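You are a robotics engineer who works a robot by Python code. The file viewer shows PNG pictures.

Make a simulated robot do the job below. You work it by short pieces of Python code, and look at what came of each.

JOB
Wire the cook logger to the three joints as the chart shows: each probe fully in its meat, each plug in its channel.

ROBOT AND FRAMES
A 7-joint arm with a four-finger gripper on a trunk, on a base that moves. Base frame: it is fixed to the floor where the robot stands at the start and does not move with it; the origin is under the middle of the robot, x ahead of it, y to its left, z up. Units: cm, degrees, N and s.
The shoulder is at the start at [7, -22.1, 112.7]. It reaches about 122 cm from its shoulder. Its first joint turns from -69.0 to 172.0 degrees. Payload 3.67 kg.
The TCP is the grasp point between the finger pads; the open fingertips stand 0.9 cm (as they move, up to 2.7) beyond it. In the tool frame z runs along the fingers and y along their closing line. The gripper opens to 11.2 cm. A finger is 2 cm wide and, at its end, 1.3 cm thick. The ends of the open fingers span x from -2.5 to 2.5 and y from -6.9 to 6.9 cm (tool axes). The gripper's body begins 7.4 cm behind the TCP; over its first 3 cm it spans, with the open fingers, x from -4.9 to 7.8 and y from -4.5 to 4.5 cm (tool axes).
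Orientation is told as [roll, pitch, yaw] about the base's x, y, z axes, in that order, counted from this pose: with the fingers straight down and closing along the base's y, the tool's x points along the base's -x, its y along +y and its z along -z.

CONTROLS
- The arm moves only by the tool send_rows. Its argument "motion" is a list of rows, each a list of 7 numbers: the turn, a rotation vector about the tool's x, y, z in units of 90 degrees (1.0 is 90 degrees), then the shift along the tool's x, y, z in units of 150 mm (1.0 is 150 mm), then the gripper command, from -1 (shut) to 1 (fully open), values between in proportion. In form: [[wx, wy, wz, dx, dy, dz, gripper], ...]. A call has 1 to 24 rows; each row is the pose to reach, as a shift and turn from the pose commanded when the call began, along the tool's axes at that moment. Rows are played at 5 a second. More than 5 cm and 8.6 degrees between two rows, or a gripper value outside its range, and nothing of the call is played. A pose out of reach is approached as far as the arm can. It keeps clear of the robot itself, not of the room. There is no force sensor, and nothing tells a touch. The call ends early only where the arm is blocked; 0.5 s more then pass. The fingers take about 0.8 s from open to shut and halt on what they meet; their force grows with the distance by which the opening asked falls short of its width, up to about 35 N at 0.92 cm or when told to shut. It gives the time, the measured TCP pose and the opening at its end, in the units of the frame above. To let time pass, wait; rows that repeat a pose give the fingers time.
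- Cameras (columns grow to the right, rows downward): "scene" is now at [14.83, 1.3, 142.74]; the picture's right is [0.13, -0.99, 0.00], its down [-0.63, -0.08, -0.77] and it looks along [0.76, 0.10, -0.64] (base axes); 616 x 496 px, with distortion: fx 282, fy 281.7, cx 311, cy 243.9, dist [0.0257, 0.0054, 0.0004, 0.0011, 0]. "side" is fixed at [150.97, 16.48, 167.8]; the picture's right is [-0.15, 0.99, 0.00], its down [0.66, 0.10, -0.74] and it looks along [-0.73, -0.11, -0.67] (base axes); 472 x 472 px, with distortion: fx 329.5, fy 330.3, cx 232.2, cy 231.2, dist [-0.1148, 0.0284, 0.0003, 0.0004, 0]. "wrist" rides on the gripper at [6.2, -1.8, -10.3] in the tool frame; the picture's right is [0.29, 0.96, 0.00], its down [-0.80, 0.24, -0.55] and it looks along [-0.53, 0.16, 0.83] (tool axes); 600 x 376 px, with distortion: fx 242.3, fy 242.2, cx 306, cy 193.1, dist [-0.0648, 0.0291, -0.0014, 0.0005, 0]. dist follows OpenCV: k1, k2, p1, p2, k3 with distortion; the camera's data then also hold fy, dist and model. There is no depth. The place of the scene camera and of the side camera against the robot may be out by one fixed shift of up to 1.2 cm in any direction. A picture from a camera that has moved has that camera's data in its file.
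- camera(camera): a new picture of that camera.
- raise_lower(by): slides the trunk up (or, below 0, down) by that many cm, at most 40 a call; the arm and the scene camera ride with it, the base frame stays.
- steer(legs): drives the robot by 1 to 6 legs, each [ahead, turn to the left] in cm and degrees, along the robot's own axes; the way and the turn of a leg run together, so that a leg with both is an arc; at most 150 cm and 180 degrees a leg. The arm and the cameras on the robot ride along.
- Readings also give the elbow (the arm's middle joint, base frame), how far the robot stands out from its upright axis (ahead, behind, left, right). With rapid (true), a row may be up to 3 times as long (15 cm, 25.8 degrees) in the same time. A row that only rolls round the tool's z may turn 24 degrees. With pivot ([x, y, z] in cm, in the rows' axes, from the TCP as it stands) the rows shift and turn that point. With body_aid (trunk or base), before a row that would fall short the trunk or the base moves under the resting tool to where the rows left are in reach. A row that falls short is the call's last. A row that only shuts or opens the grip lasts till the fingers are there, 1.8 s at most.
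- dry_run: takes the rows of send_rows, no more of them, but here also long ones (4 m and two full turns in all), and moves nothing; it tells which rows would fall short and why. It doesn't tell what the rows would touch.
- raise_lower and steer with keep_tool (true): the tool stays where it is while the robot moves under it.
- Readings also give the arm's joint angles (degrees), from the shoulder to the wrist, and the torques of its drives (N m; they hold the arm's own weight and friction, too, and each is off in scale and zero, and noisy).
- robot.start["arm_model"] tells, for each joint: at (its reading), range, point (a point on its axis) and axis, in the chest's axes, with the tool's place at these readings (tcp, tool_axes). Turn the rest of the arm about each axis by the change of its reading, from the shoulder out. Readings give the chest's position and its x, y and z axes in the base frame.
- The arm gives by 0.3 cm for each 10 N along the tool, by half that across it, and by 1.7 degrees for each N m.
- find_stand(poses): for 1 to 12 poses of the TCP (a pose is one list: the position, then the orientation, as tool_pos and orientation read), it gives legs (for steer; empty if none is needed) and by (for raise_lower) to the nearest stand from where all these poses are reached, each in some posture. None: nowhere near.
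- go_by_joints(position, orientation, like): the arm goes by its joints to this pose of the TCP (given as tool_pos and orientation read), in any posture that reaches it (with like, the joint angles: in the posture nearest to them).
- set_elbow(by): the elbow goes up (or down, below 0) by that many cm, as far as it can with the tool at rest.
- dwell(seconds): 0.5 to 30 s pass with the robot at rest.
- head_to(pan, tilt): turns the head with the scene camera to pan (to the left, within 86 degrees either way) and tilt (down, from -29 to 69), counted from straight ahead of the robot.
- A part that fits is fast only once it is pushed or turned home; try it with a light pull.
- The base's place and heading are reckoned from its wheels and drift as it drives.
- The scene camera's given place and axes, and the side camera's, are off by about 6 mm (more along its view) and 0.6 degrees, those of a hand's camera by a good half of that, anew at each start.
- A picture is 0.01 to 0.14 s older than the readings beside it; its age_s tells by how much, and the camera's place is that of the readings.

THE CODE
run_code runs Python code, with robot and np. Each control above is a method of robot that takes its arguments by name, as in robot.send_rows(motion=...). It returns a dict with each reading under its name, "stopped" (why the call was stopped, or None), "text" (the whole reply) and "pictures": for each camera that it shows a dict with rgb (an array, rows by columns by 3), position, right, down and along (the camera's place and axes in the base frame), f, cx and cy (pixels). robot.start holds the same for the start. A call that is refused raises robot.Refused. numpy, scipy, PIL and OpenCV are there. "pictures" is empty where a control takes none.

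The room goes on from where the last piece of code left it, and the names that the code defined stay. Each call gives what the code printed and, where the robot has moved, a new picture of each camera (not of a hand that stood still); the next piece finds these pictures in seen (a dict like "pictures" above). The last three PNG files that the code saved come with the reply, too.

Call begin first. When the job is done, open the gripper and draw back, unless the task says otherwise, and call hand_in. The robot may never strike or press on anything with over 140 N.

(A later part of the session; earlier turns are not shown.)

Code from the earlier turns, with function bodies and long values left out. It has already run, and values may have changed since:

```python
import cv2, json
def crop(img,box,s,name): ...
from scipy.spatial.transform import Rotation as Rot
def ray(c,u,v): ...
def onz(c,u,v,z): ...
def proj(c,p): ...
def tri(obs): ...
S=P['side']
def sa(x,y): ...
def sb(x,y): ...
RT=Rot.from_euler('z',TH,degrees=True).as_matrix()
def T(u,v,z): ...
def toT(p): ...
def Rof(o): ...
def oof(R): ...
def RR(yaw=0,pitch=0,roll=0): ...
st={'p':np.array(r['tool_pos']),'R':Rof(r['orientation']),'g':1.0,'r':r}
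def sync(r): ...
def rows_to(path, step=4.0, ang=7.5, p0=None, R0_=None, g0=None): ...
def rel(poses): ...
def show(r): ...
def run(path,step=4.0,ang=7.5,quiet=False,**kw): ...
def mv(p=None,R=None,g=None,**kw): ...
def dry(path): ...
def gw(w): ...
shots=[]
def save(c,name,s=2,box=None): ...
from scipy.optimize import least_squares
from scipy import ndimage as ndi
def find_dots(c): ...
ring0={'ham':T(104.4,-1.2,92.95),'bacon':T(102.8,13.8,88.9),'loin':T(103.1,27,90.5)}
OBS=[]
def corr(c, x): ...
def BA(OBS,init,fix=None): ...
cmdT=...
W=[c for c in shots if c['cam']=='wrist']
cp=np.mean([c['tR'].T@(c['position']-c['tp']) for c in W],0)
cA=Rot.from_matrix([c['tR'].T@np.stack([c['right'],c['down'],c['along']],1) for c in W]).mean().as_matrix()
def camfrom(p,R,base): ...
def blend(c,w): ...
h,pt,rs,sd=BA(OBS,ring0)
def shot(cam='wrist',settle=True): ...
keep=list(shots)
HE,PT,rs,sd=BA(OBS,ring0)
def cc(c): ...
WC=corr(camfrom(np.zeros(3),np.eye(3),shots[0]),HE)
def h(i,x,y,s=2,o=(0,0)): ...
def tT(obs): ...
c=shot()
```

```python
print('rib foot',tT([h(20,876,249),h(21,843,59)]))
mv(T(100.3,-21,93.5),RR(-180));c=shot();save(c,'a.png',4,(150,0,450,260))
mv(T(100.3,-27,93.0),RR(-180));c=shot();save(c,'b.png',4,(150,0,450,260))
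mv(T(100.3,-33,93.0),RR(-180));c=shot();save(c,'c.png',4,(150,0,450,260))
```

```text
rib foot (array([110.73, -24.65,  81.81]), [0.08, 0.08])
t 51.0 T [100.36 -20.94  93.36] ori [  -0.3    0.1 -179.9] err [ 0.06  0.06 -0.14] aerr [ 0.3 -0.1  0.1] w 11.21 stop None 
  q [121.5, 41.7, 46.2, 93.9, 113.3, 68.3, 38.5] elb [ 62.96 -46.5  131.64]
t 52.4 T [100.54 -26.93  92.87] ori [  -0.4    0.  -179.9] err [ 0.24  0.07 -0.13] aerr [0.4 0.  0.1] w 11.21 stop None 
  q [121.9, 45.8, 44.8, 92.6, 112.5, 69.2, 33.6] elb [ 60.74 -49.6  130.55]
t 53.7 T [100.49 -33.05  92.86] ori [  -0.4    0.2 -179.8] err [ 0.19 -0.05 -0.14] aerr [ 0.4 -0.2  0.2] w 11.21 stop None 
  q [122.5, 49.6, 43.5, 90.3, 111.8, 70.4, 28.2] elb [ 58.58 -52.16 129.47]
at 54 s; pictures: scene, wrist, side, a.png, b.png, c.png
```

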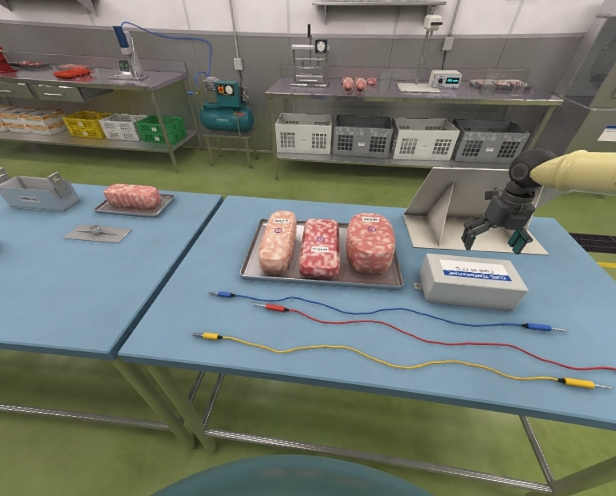

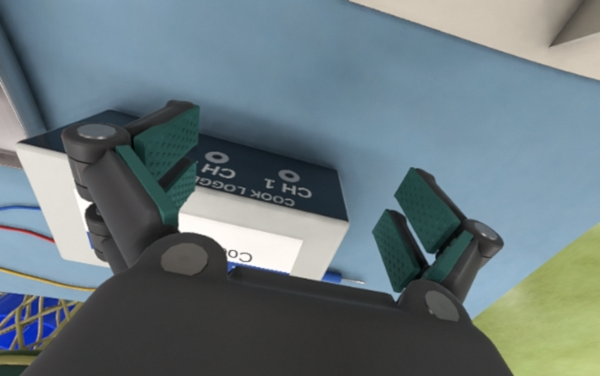

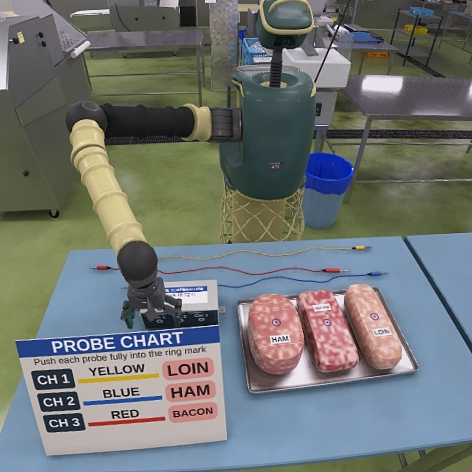

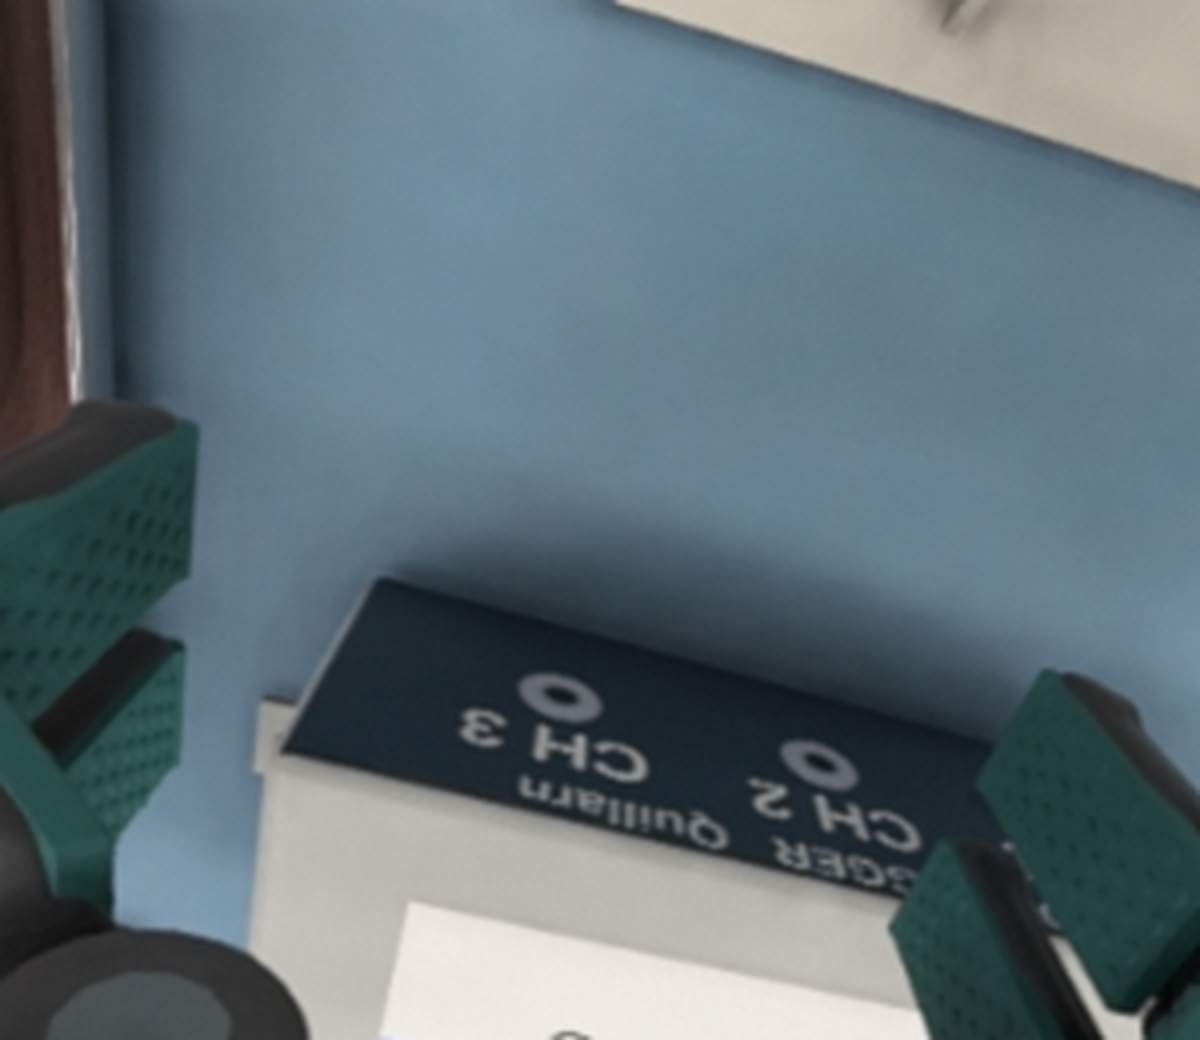

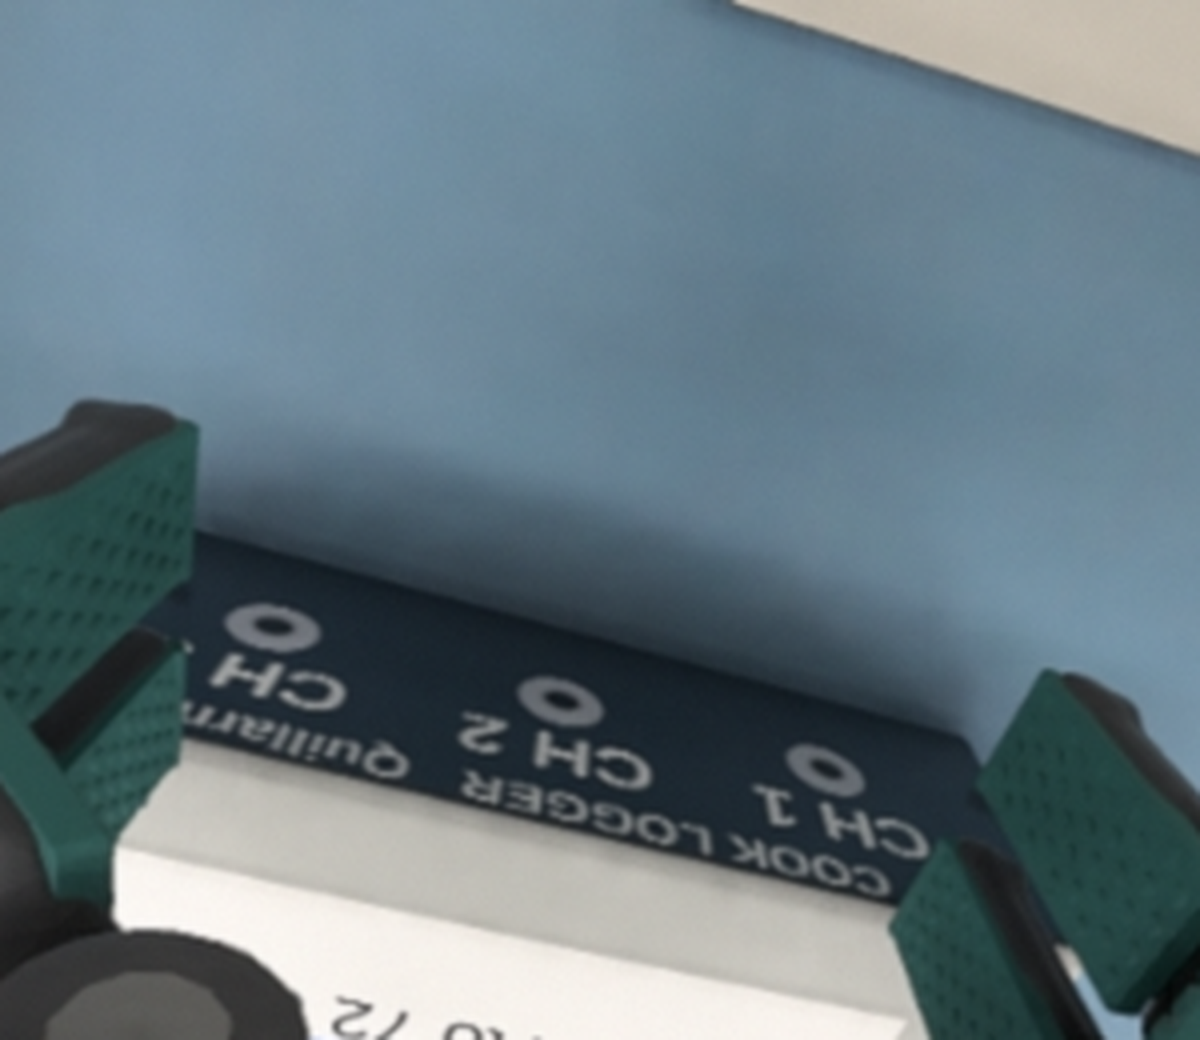

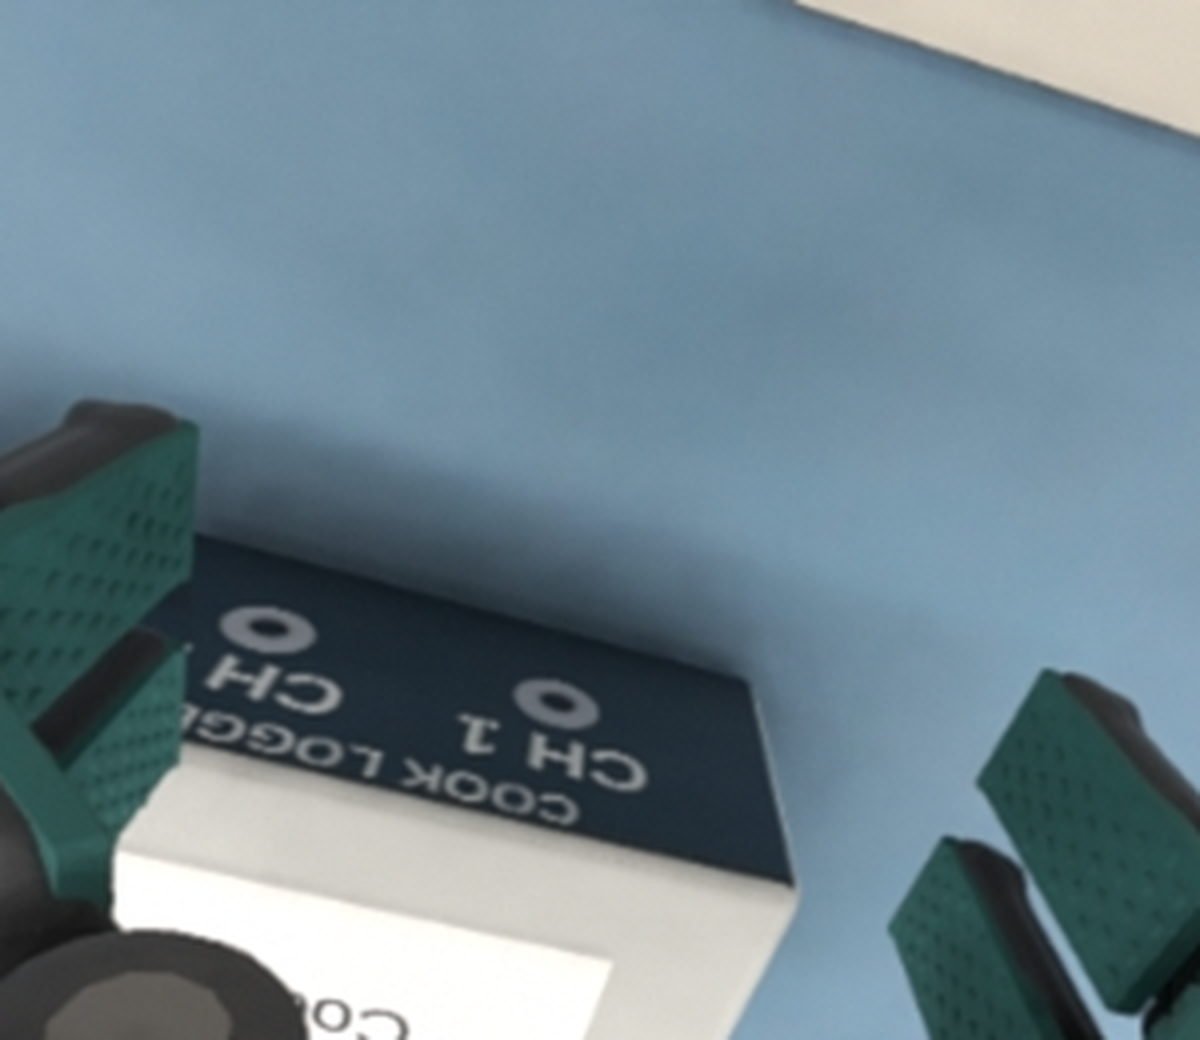

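```python
mv(T(99,-36,93.5),RR(-205));c=shot();save(c,'a.png',2)
def g4(i,x,y): return h(i,x,y,4,(150,0))
def refine_hole(i,u,v,rad=9):
    im=shots[i]['rgb'].astype(float).mean(2)
    big=cv2.resize(im[int(v)-16:int(v)+17,int(u)-16:int(u)+17],None,fx=8,fy=8,interpolation=cv2.INTER_CUBIC)
    cx,cy=(u-(int(u)-16)+.5)*8-.5,(v-(int(v)-16)+.5)*8-.5
    yy,xx=np.indices(big.shape);near=np.hypot(xx-cx,yy-cy)<rad*8
    lo,hi=np.percentile(big[near],5),np.percentile(big[near],95)
    dark=big<(lo+hi)/2;lab,n=ndi.label(dark);a=lab==lab[int(round(cy)),int(round(cx))]
    return int(u)-16+(xx[a].mean()+.5)/8-.5,int(v)-16+(yy[a].mean()+.5)/8-.5,a.sum()/64
SO={'ch3':[g4(22,560,697),g4(23,273,627),h(21,553,241)],'ch2':[g4(22,819,764),g4(23,560,701),g4(24,268,629),h(21,645,329)],'ch1':[g4(23,825,769),g4(24,556,703),h(21,720,404)]}
for k,o in SO.items():
    o2=[]
    for c,u,v in o:
        a=refine_hole(c['id'],u,v);print(k,c['id'],np.array([u,v]),np.array(a))
        o2.append((c,*a[:2]) if a[2]<60 else (c,u,v))
    SO[k]=o2
    print(k,tT(o2))
print('top fl',tT([g4(22,282,750),h(21,428,176),h(20,583,292),h(19,680,448),h(24,36,285)]))
print('bot fl',tT([g4(22,382,577),h(21,484,143),h(20,589,235),h(19,668,388),h(24,218,219)]))
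print('top fr',tT([g4(24,795,886),h(20,751,574)]))
print('bot fr',tT([g4(24,749,680),g4(23,964,737)]))
```

```text
t 55.4 T [ 99.12 -35.95  93.25] ori [  0.1  -0.2 155.2] err [ 0.12  0.05 -0.25] aerr [-0.01  0.22  0.2 ] w 11.21 stop None 
  q [124.9, 51.5, 40.9, 90.9, 112.0, 70.7, 51.2] elb [ 56.91 -52.9  129.63]
ch3 22 [289.62 173.88] [289.8  173.43  28.66]
ch3 23 [217.88 156.38] [218.01 156.04  35.23]
ch3 21 [276.25 120.25] [276.55 119.57  18.62]
ch3 (array([ 96.93, -21.  ,  85.98]), [0.03, 0.03, 0.03])
ch2 22 [354.38 190.62] [354.58 190.29  24.81]
ch2 23 [289.62 174.88] [289.95 174.62  30.72]
ch2 24 [216.62 156.88] [216.78 156.48  35.86]
ch2 21 [322.25 164.25] [323.   164.99  11.5 ]
ch2 (array([ 96.99, -26.98,  86.  ]), [0.03, 0.02, 0.01, 0.03])
ch1 23 [355.88 191.88] [356.18 191.82  26.56]
ch1 24 [288.62 175.38] [288.94 175.1   30.89]
ch1 21 [359.75 201.75] [359.55 199.23 802.14]
ch1 (array([ 96.95, -33.02,  85.84]), [0.03, 0.03, 0.03])
top fl (array([ 96.82, -16.26,  90.13]), [0.07, 0.08, 0.16, 0.21, 0.13])
bot fl (array([ 96.82, -16.31,  82.48]), [0.05, 0.07, 0.09, 0.15, 0.03])
top fr (array([ 96.83, -37.81,  90.07]), [0.0, 0.0])
bot fr (array([ 96.75, -37.87,  81.83]), [0.01, 0.01])
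at 56 s; pictures: scene, wrist, side, a.png
```

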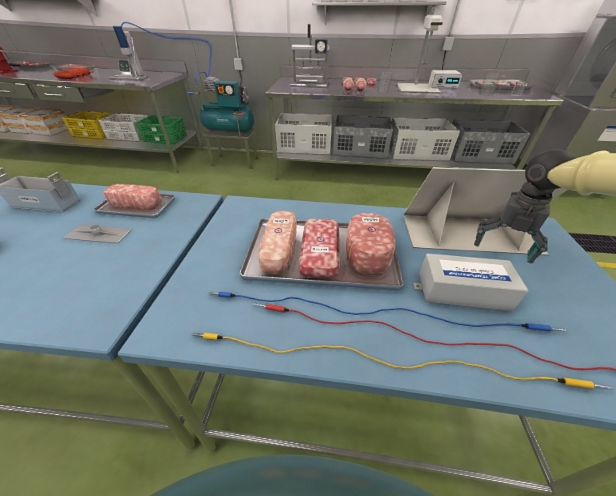

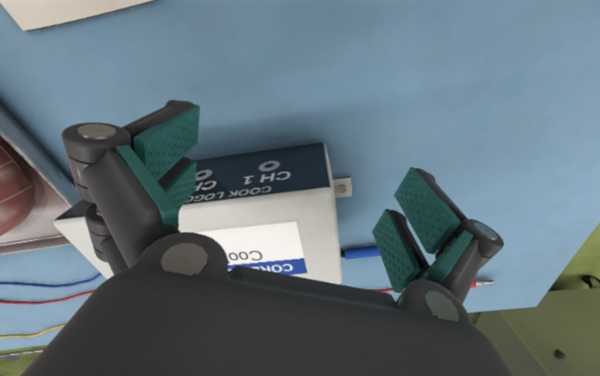

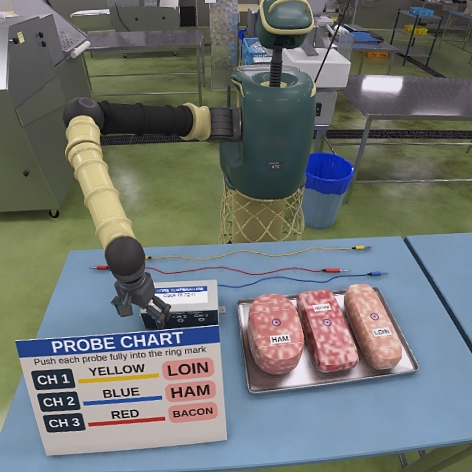

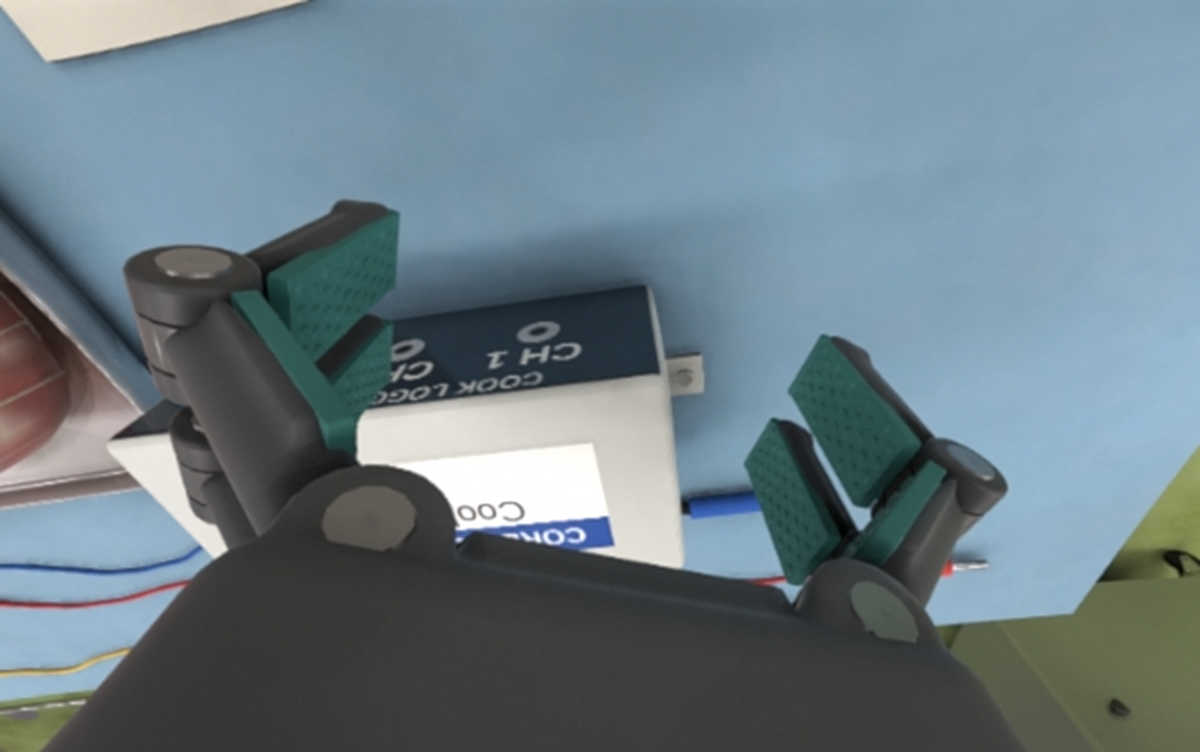

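```python
a=refine_hole(25,269,165.5);SO['ch1']=SO['ch1'][:2]+[(cc(25),*a[:2])];print(tT(SO['ch1']))
mv(T(95,-38,100),RR(-200))
mv(T(80,-46,96),RR(-180));c=shot();save(c,'a.png',2)
mv(T(74,-49,94),RR(-135));c=shot();save(c,'b.png',2)
mv(T(76,-46,92),RR(-90));c=shot();save(c,'c.png',2)
```

```text
(array([ 97.03, -32.96,  86.07]), [0.05, 0.03, 0.07])
t 56.7 T [ 95.16 -37.59  99.96] ori [ -0.3   0.1 160.1] err [ 0.16  0.41 -0.04] aerr [ 0.25 -0.2   0.1 ] w 11.21 stop None 
  q [132.9, 56.4, 40.5, 95.7, 111.4, 76.8, 46.8] elb [ 51.41 -56.   131.92]
t 58.2 T [ 80.36 -46.09  96.02] ori [  -0.1    0.1 -179.8] err [ 0.36 -0.09  0.02] aerr [ 0.1 -0.1  0.2] w 11.21 stop None 
  q [146.1, 79.5, 34.3, 112.0, 97.8, 86.6, 27.4] elb [ 36.07 -64.72 120.46]
t 60.4 T [ 74.06 -48.87  93.88] ori [   0.    -0.3 -134.9] err [ 0.06  0.13 -0.12] aerr [-0.21  0.21  0.1 ] w 11.21 stop None 
  q [150.1, 92.5, 35.4, 116.8, 90.5, 96.1, -19.6] elb [ 29.73 -65.97 111.25]
t 62.5 T [ 76.21 -46.2   91.89] ori [ -0.3   0.1 -89.9] err [ 0.21 -0.2  -0.11] aerr [0.1 0.3 0.1] w 11.21 stop None 
  q [147.0, 86.7, 32.6, 116.8, 92.6, 88.5, -61.5] elb [ 32.22 -65.79 115.27]
at 63 s; pictures: scene, wrist, side, a.png, b.png, c.png
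```

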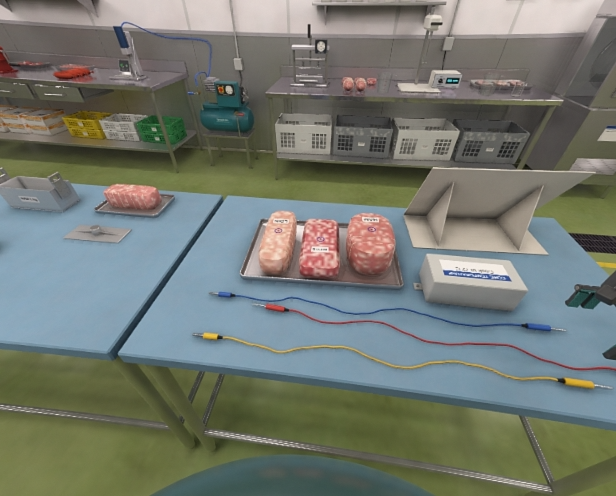

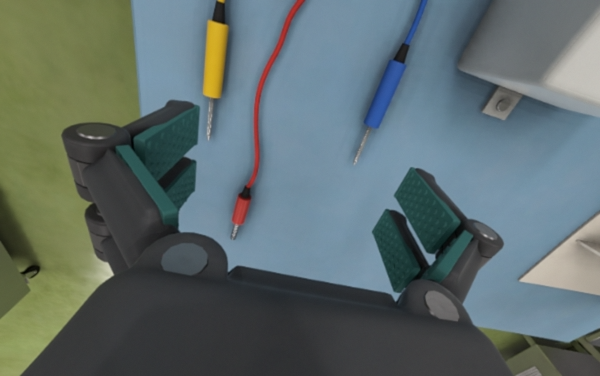

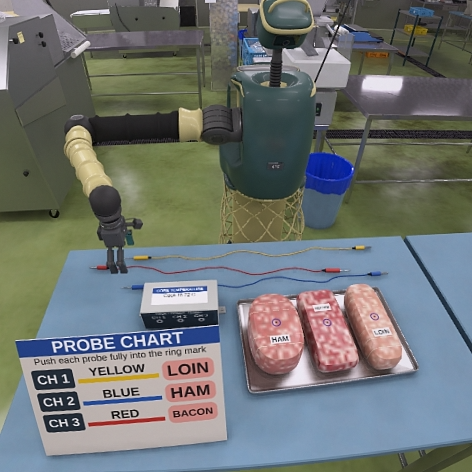

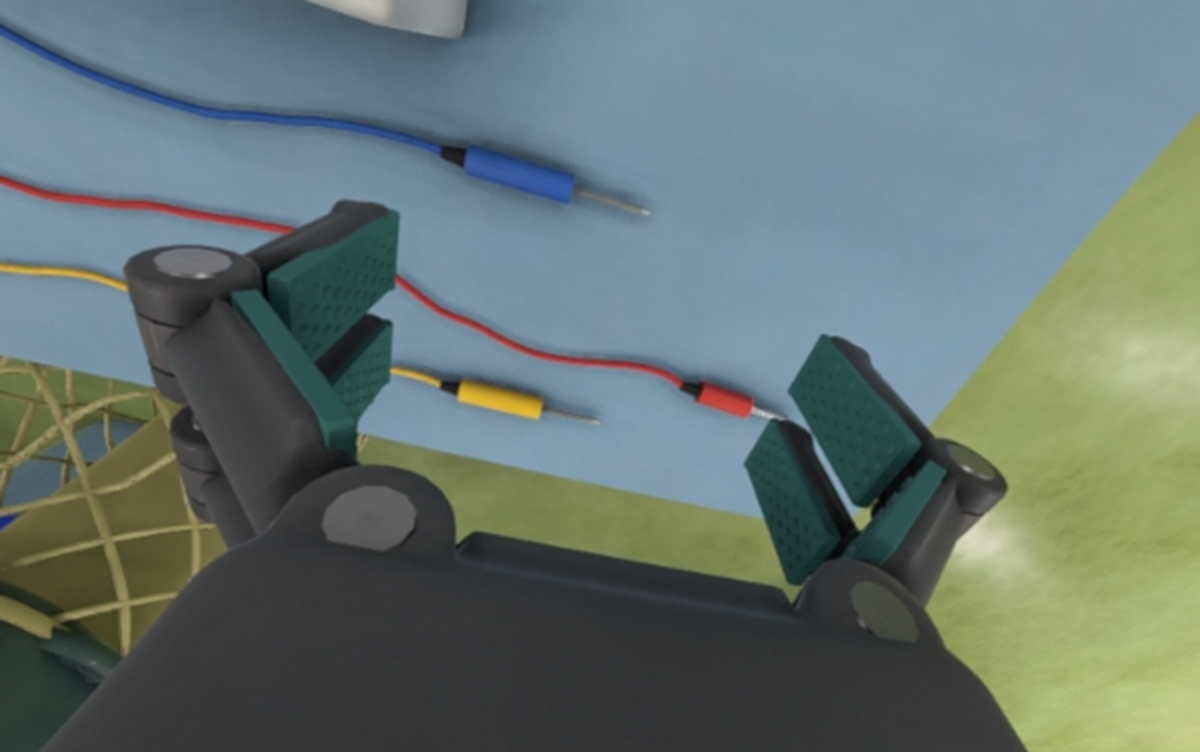

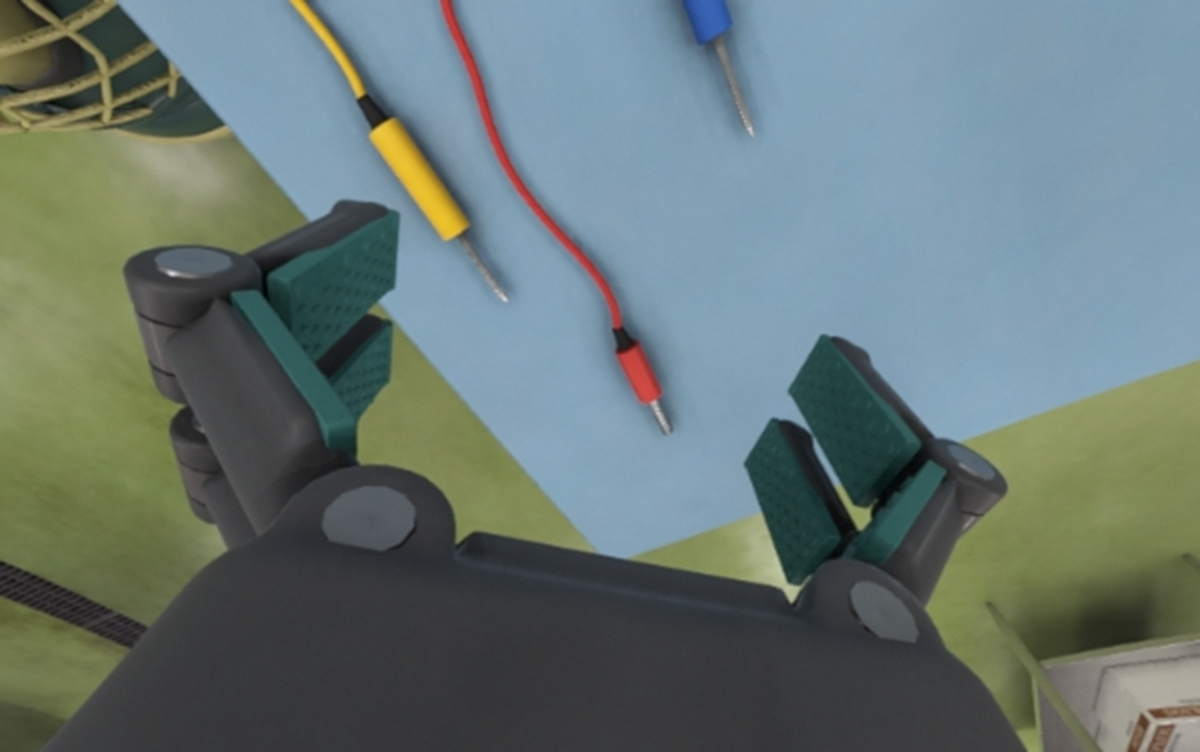

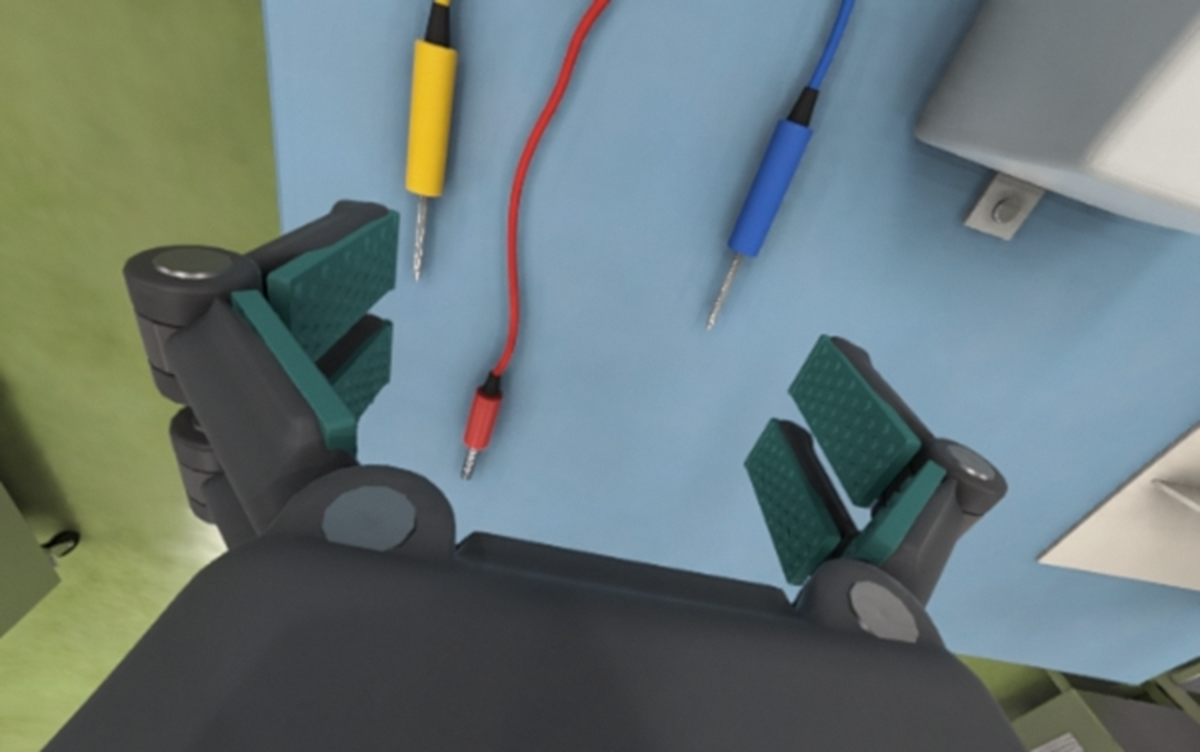

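```python
print('blue tip',tT([h(26,651,213),h(27,753,137),h(28,709,329)]))
print('yel tip',tT([h(26,601,423),h(27,507,302),h(28,417,281)]))
print('red plug tip',tT([h(27,669,434),h(28,465,479)]))
print('blue relief',tT([h(26,441,152),h(28,813,89)]))
print('yel relief',tT([h(26,441,386),h(27,363,97),h(28,441,3)]))
print('red relief',tT([h(26,682,386),h(27,619,329),h(28,496,374)]))
print('blue plug tip',tT([h(1,746,393),h(2,917,261),h(3,795,28)]))
print('blue plug relief',tT([h(1,616,361),h(2,768,328),h(3,717,222)]))
print('red tip',tT([h(1,523,297),h(2,656,342),h(3,635,313)]))
print('red relief',tT([h(2,488,407),h(3,572,458)]))
print('yel plug relief',tT([h(1,678,87),h(2,630,90),h(3,431,169)]))
print('table corner',tT([h(27,607,560),h(25,1074,612)]))
mv(g=gw(3.0));c=shot();save(c,'a.png',4,(150,40,450,300));print(st['r']['grip_width'])
mv(g=gw(1.4));c=shot();save(c,'b.png',4,(150,40,450,300));print(st['r']['grip_width'])
```

```text
blue tip (array([ 81.72, -47.94,  82.73]), [0.1, 0.08, 0.14])
yel tip (array([ 68.64, -49.26,  82.91]), [0.05, 0.11, 0.08])
red plug tip (array([ 72.21, -60.25,  83.18]), [0.08, 0.08])
blue relief (array([ 81.57, -37.87,  82.99]), [0.03, 0.03])
yel relief (array([ 68.61, -39.25,  83.01]), [0.08, 0.05, 0.08])
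red relief (array([ 72.72, -53.14,  82.8 ]), [0.06, 0.07, 0.12])
blue plug tip (array([80.65, 43.03, 82.82]), [0.09, 0.01, 0.09])
blue plug relief (array([80.7 , 35.52, 82.84]), [0.03, 0.03, 0.06])
red tip (array([78.63, 30.13, 82.8 ]), [0.08, 0.08, 0.02])
red relief (array([77.89, 20.11, 82.96]), [0.03, 0.03])
yel plug relief (array([68.06, 34.12, 82.75]), [0.11, 0.0, 0.11])
table corner (array([ 62.35, -71.04,  81.66]), [0.22, 0.22])
t 64.3 T [ 76.27 -46.13  91.9 ] ori [ -0.2   0.  -90.2] err [ 0.27 -0.13 -0.1 ] aerr [ 0.   0.2 -0.2] w 3.03 stop None 
  q [147.1, 86.7, 32.7, 116.9, 92.4, 88.6, -61.2] elb [ 32.35 -65.93 115.29]
3.03
t 65.3 T [ 76.27 -46.1   91.94] ori [ -0.2   0.1 -90.3] err [ 0.27 -0.1  -0.06] aerr [ 0.1  0.2 -0.3] w 1.41 stop None 
  q [147.1, 86.6, 32.7, 116.9, 92.5, 88.6, -61.2] elb [ 32.35 -65.93 115.29]
1.41
at 66 s; pictures: scene, wrist, side, a.png, b.png
```

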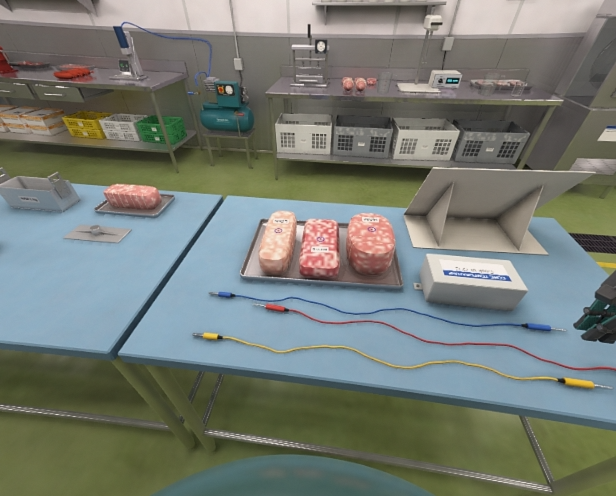

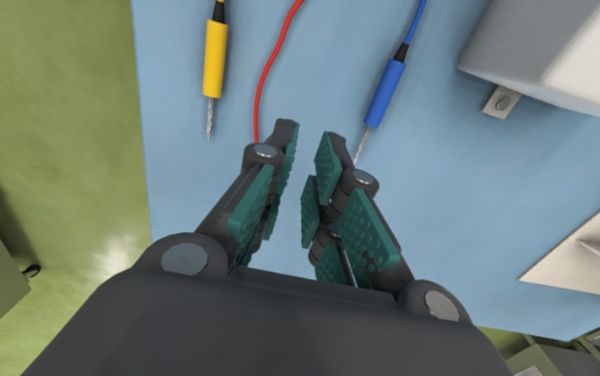

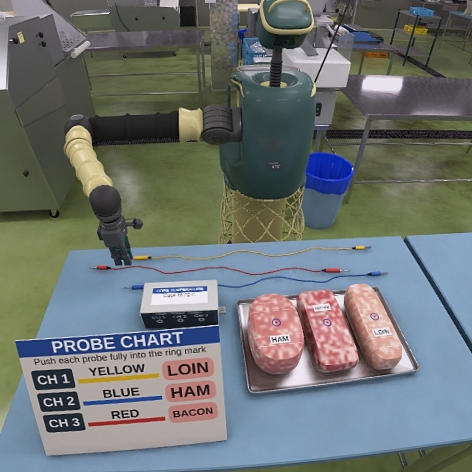

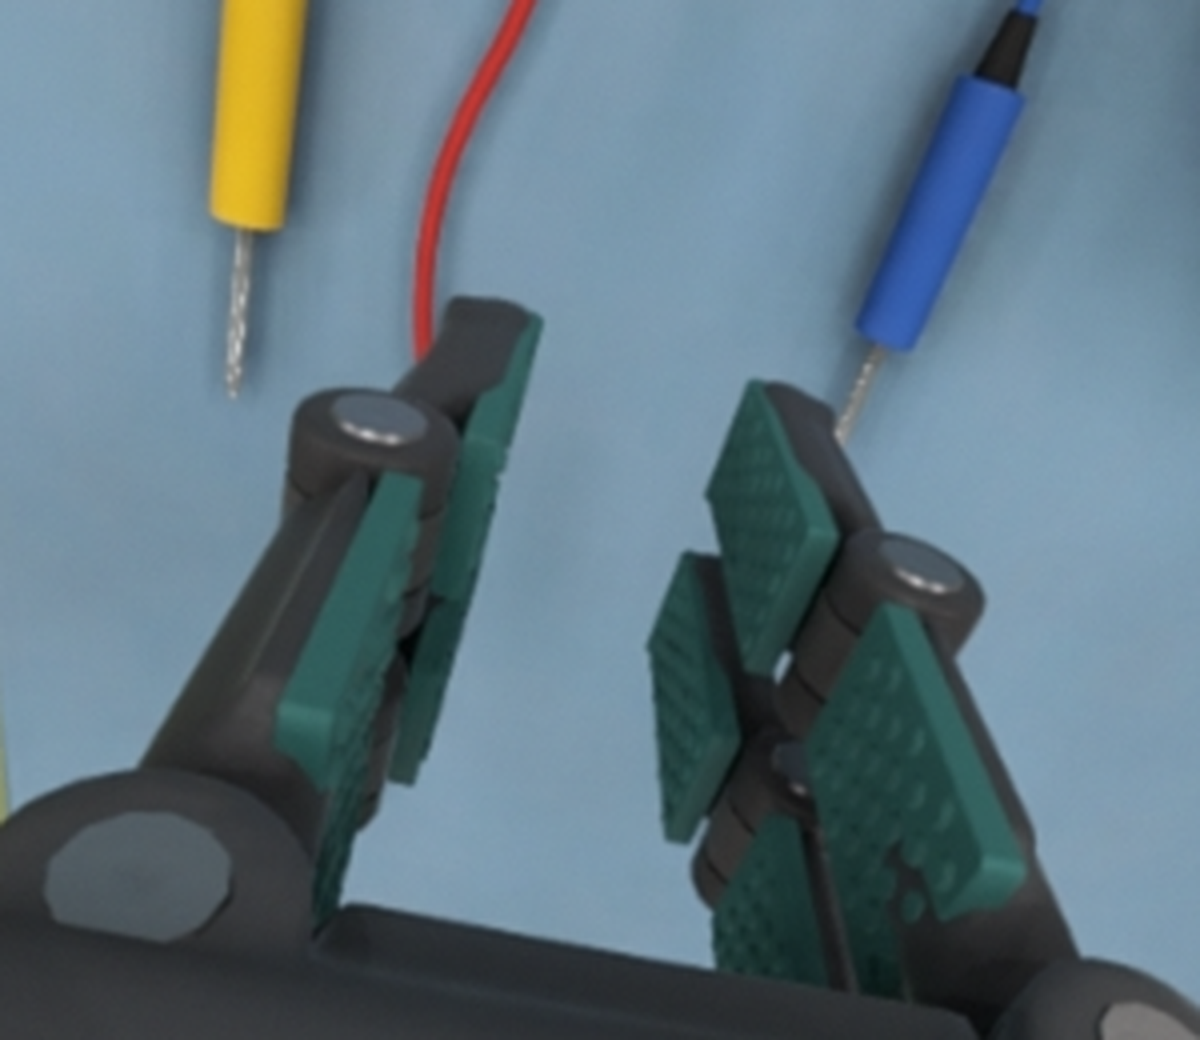

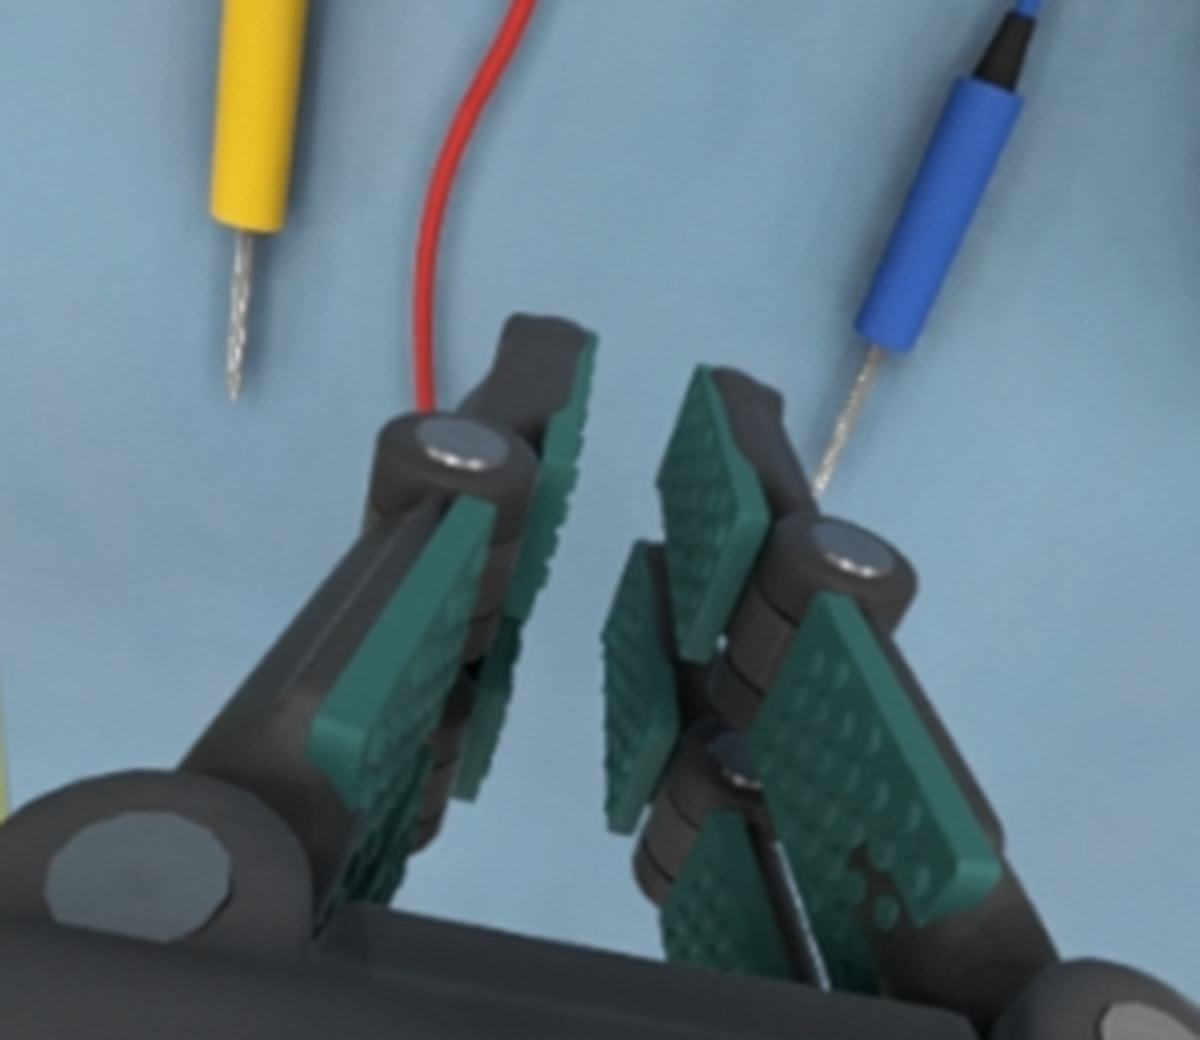

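```python
def onplane(c,u,v,ax,val):
    o,d=ray(c,u,v);return o+d*(val-o[ax])/d[ax]
def px(x,y,s=4,o=(150,40)): return o[0]+(x+.5)/s-.5,o[1]+(y+.5)/s-.5
for w,L,Rr,more in[(3.03,(543,316),(751,381),[(705,494),(686,553),(646,647),(818,532),(752,675),(668,838)]),(1.41,(598,335),(697,365),[(655,481),(636,543),(600,636),(745,508),(681,657),(608,830)])]:
    print(w,'L',onplane(WC,*px(*L),0,2.5),'R',onplane(WC,*px(*Rr),0,2.5),onplane(WC,*px(*Rr),1,w/2))
    for m in more: print('   ',onplane(WC,*px(*m),1,w/2))
print('open L',onplane(WC,*px(399,212,2,(0,0)),1,-5.6),'R',onplane(WC,*px(823,335,2,(0,0)),1,5.6))
for m in [(789,390),(773,419),(744,462),(909,447),(857,503),(788,580)]: print(onplane(WC,*px(*m,2,(0,0)),1,5.6))
```

```text
3.03 L [ 2.5  -1.52  2.39] R [2.5  1.52 2.25] [2.5  1.52 2.24]
    [0.58 1.52 2.38]
    [-0.36  1.52  2.14]
    [-2.41  1.52  2.37]
    [ 2.79  1.52 -2.69]
    [ 1.    1.52 -2.71]
    [-1.82  1.52 -2.5 ]
1.41 L [ 2.5  -0.73  2.27] R [2.5  0.71 2.24] [2.51 0.71 2.21]
    [0.6  0.71 2.3 ]
    [-0.37  0.71  2.06]
    [-2.39  0.71  2.34]
    [ 2.89  0.71 -2.83]
    [ 1.04  0.71 -2.75]
    [-1.68  0.71 -2.71]
open L [ 2.44 -5.6   0.75] R [2.49 5.6  0.61]
[0.59 5.6  0.65]
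[-0.46  5.6   0.58]
[-2.4   5.6   0.72]
[ 2.48  5.6  -4.  ]
[ 0.76  5.6  -3.89]
[-2.2   5.6  -3.79]
at 66 s; pictures: none, as the robot has not moved
```

```python
from scipy.spatial import ConvexHull
def likeness(rgb,col):
    im=rgb.astype(float);R,G,B=im[...,0],im[...,1],im[...,2];s=R+G+B+30
    if col=='red': return (R-np.maximum(G,B))/s*3
    if col=='yellow': return (np.minimum(R,G)-B)/s*3
    if col=='blue': return (B-G)/s*3
def circ(p,d,r,n=36):
    a=np.cross(d,[0.3,0.5,0.81]);a/=np.linalg.norm(a);b=np.cross(d,a);t=np.linspace(0,2*np.pi,n,endpoint=False)
    return p+r*(np.outer(np.cos(t),a)+np.outer(np.sin(t),b))
def hull(c,F,d,r,L):
    P=proj(c,np.vstack([circ(F-d*L*k/4,d,r) for k in range(5)]));return ConvexHull(P)
def sdist(H,Q): return (Q@H.equations[:,:2].T+H.equations[:,2]).max(1)
def edgepts(c,rgb,col,F,d,r,L,w=4,step=1.0):
    H=hull(c,F,d,r,L);V=H.points[H.vertices];V=np.vstack([V,V[:1]]);s=np.r_[0,np.cumsum(np.linalg.norm(np.diff(V,axis=0),axis=1))]
    t=np.arange(0,s[-1],step);Q=np.stack([np.interp(t,s,V[:,0]),np.interp(t,s,V[:,1])],1)
    N=H.equations[(Q@H.equations[:,:2].T+H.equations[:,2]).argmax(1),:2]
    lk=likeness(rgb,col);k=np.arange(-w,w+.01,.25);out=[];im=rgb.astype(float)
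    for q,n in zip(Q,N):
        P=q+np.outer(k,n)
        if P.min()<0 or P[:,0].max()>rgb.shape[1]-1 or P[:,1].max()>rgb.shape[0]-1: continue
        v=ndi.map_coordinates(lk,[P[:,1],P[:,0]],order=1)
        if v[:3].mean()-v[-3:].mean()<0.15: continue
        m=(v[:3].mean()+v[-3:].mean())/2;j=int(np.argmax(v<m))
        if j<2: continue
        C3=np.stack([ndi.map_coordinates(im[...,i],[P[:,1],P[:,0]],order=1) for i in range(3)],1)
        a,b=max(0,j-8),min(len(k)-1,j+8);dv=C3[a]-C3[b];v=(C3[a:b+1]-C3[b])@dv/(dv@dv+1e-9)
        out.append(q+n*(k[a]+np.trapezoid(np.clip(v,0,1),dx=.25)))
    return np.array(out).reshape(-1,2)
def dirv(az,el): az,el=np.radians([az,el]);return RT@np.array([np.cos(az)*np.cos(el),np.sin(az)*np.cos(el),np.sin(el)])
def fitlying(ids,col,F,az,r,L,z=None,fixrL=False):
    x=np.r_[F,az,r,L]
    for w in(6,4,3):
        E=[edgepts(cc(i),shots[i]['rgb'],col,T(*x[:3]),dirv(x[3],0),x[4],x[5],w) for i in ids]
        def res(x):
            o=[sdist(hull(cc(i),T(*x[:3]),dirv(x[3],0),x[4],x[5]),e) for i,e in zip(ids,E) if len(e)]
            if z is not None: o.append([(x[2]-z)*300])
            if fixrL: o.append([(x[4]-r)*300,(x[5]-L)*300])
            return np.concatenate(o)
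        s=least_squares(res,x,loss='soft_l1',f_scale=0.5);x=s.x
    return x,float(np.sqrt(np.mean(s.fun**2))),[len(e) for e in E]
print('blue probe',fitlying([26,28,29],'blue',[81.7,-44.4,82.8],-89,.7,5.3))
print('yel probe',fitlying([26,27,28],'yellow',[68.64,-45.7,82.8],-90,.7,5.3))
print('red plug',fitlying([26,27,28],'red',[72.4,-57.8,82.8],-94,.7,3.5))
print('red probe',fitlying([2,3,4],'red',[78.37,26.6,82.8],86,.7,5.3))
print('blue plug',fitlying([1,2,3],'blue',[80.67,40.3,82.8],90,.7,3.5))
print('yel plug',fitlying([1,2,3],'yellow',[68.06,38.8,82.8],90,.7,3.5))
print(dry([(T(76,-42,98),RR(-90),None),(None,RR(0),None),(None,RR(90),None),(T(76,-42,85),RR(90,55),None)]))
print(dry([(T(76,-42,98),RR(-90),None),(None,RR(-180),None),(None,RR(90),None),(T(69,-42,85),RR(90,55),None)]))
print(RT.T@RR(90,55),RT.T@RR(0,-35))
```

```text
blue probe (array([ 81.64, -43.98,  82.88, -89.43,   0.68,   4.97]), 0.27234429885911976, [141, 174, 175])
yel probe (array([ 68.67, -45.31,  83.05, -89.54,   0.67,   4.92]), 0.6700081242673901, [105, 163, 189])
red plug (array([ 72.38, -57.56,  82.79, -93.86,   0.68,   3.05]), 0.7446413817031224, [72, 80, 80])
red probe (array([78.31, 26.05, 82.81, 86.02,  0.66,  4.86]), 0.36366417383850114, [112, 101, 131])
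blue plug (array([80.74, 40.06, 82.68, 90.58,  0.7 ,  3.35]), 0.3859008868027345, [88, 101, 122])
yel plug (array([67.99, 38.7 , 82.62, 90.42,  0.69,  3.38]), 0.6198372372673955, [122, 133, 133])
would fall short: row 3, 4 (row 3: joint 7 at its end (1 is at the shoulder); short by 0.0 cm and 64.0 degrees; another posture of the arm reaches the last pose; with body_aid the robot looks for a place from which the rows are in reach)
would fall short: row 3, 4 (row 3: joint 7 at its end (1 is at the shoulder); short by 0.0 cm and 64.0 degrees; another posture of the arm reaches the last pose; with body_aid the robot looks for a place from which the rows are in reach)
[[-0.   -1.   -0.  ]
 [-0.57  0.   -0.82]
 [ 0.82 -0.   -0.57]] [[-0.82 -0.    0.57]
 [-0.    1.    0.  ]
 [-0.57  0.   -0.82]]
at 66 s; pictures: scene, wrist, side
```

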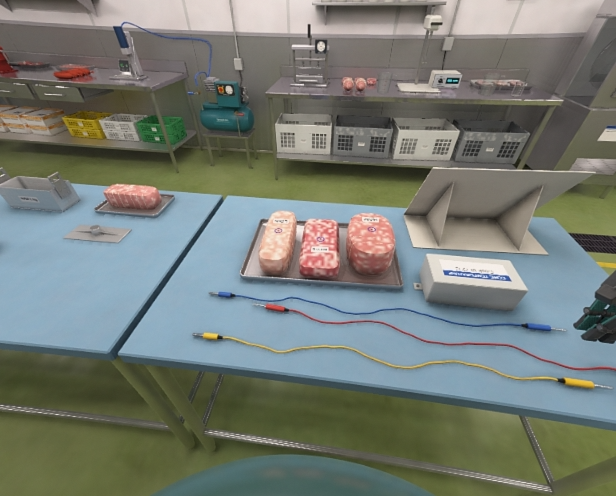

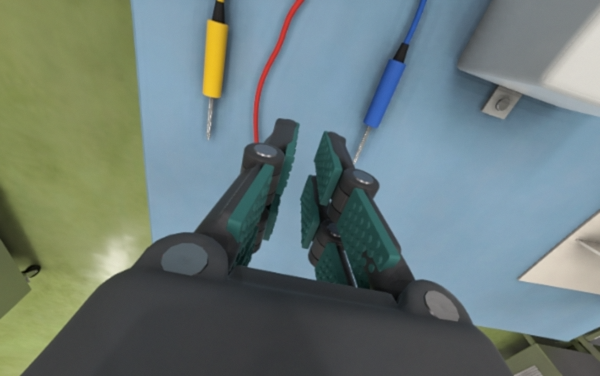

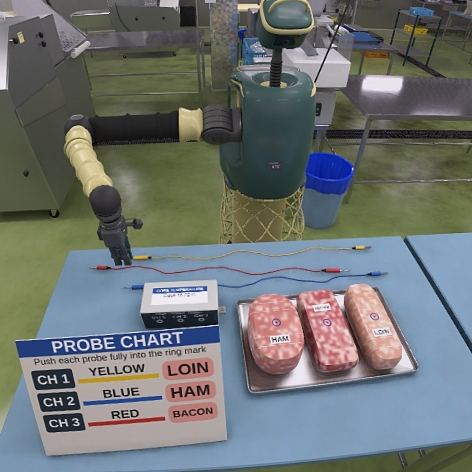

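```python
mv(T(87,-52,90),RR(-90),gw(2.6))
mv(T(87,-52,85.6),step=1.5)
for z in [85.3,85.1,84.9,84.7,84.55,84.4,84.25]:
    mv(T(87,-52,z),quiet=True);r=robot.dwell(seconds=0.5)
    print(z,toT(r['tool_pos']),r['grip_width'],r['joint torques'])
    if r['tool_pos'][2]-z>0.22: break
mv(T(87,-52,88),step=2)
```

```text
t 67.1 T [ 87.11 -52.16  89.85] ori [ -0.3   0.2 -90.1] err [ 0.11 -0.16 -0.15] aerr [ 0.2  0.3 -0.1] w 2.59 stop None 
  q [136.0, 71.9, 32.2, 97.9, 101.7, 75.6, -72.2] elb [ 41.74 -62.99 123.42]
t 68.1 T [ 87.21 -52.05  85.49] ori [ -0.2   0.1 -90.1] err [ 0.21 -0.05 -0.11] aerr [ 0.1  0.2 -0.1] w 2.59 stop None 
  q [131.1, 71.8, 32.6, 97.7, 100.1, 71.4, -71.8] elb [ 42.54 -62.9  122.55]
85.3 [ 87.12 -52.05  85.14] 2.59 [28.53, -25.09, 18.04, -1.78, 0.08, 0.21, -0.08]
85.1 [ 87.2  -52.04  85.05] 2.59 [28.49, -24.76, 18.14, -1.92, 0.11, 0.2, -0.14]
84.9 [ 87.2  -51.9   84.88] 2.59 [28.84, -24.89, 18.22, -2.03, 0.13, 0.21, -0.15]
84.7 [ 87.11 -51.93  84.7 ] 2.59 [26.47, -24.42, 16.71, -0.97, 0.3, -0.04, -0.13]
84.55 [ 87.11 -51.93  84.7 ] 2.59 [24.91, -23.5, 14.82, -1.43, 0.05, 0.45, -0.16]
84.4 [ 87.11 -51.93  84.7 ] 2.59 [22.54, -22.37, 13.0, 0.53, 0.62, 0.44, -0.15]
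t 74.8 T [ 86.99 -52.14  87.81] ori [  0.    0.3 -90.1] err [-0.01 -0.14 -0.19] aerr [ 0.3 -0.  -0.1] w 2.59 stop None 
  q [133.5, 72.3, 32.9, 98.1, 100.4, 73.8, -71.8] elb [ 42.07 -62.87 122.69]
at 75 s; pictures: scene, wrist, side
```

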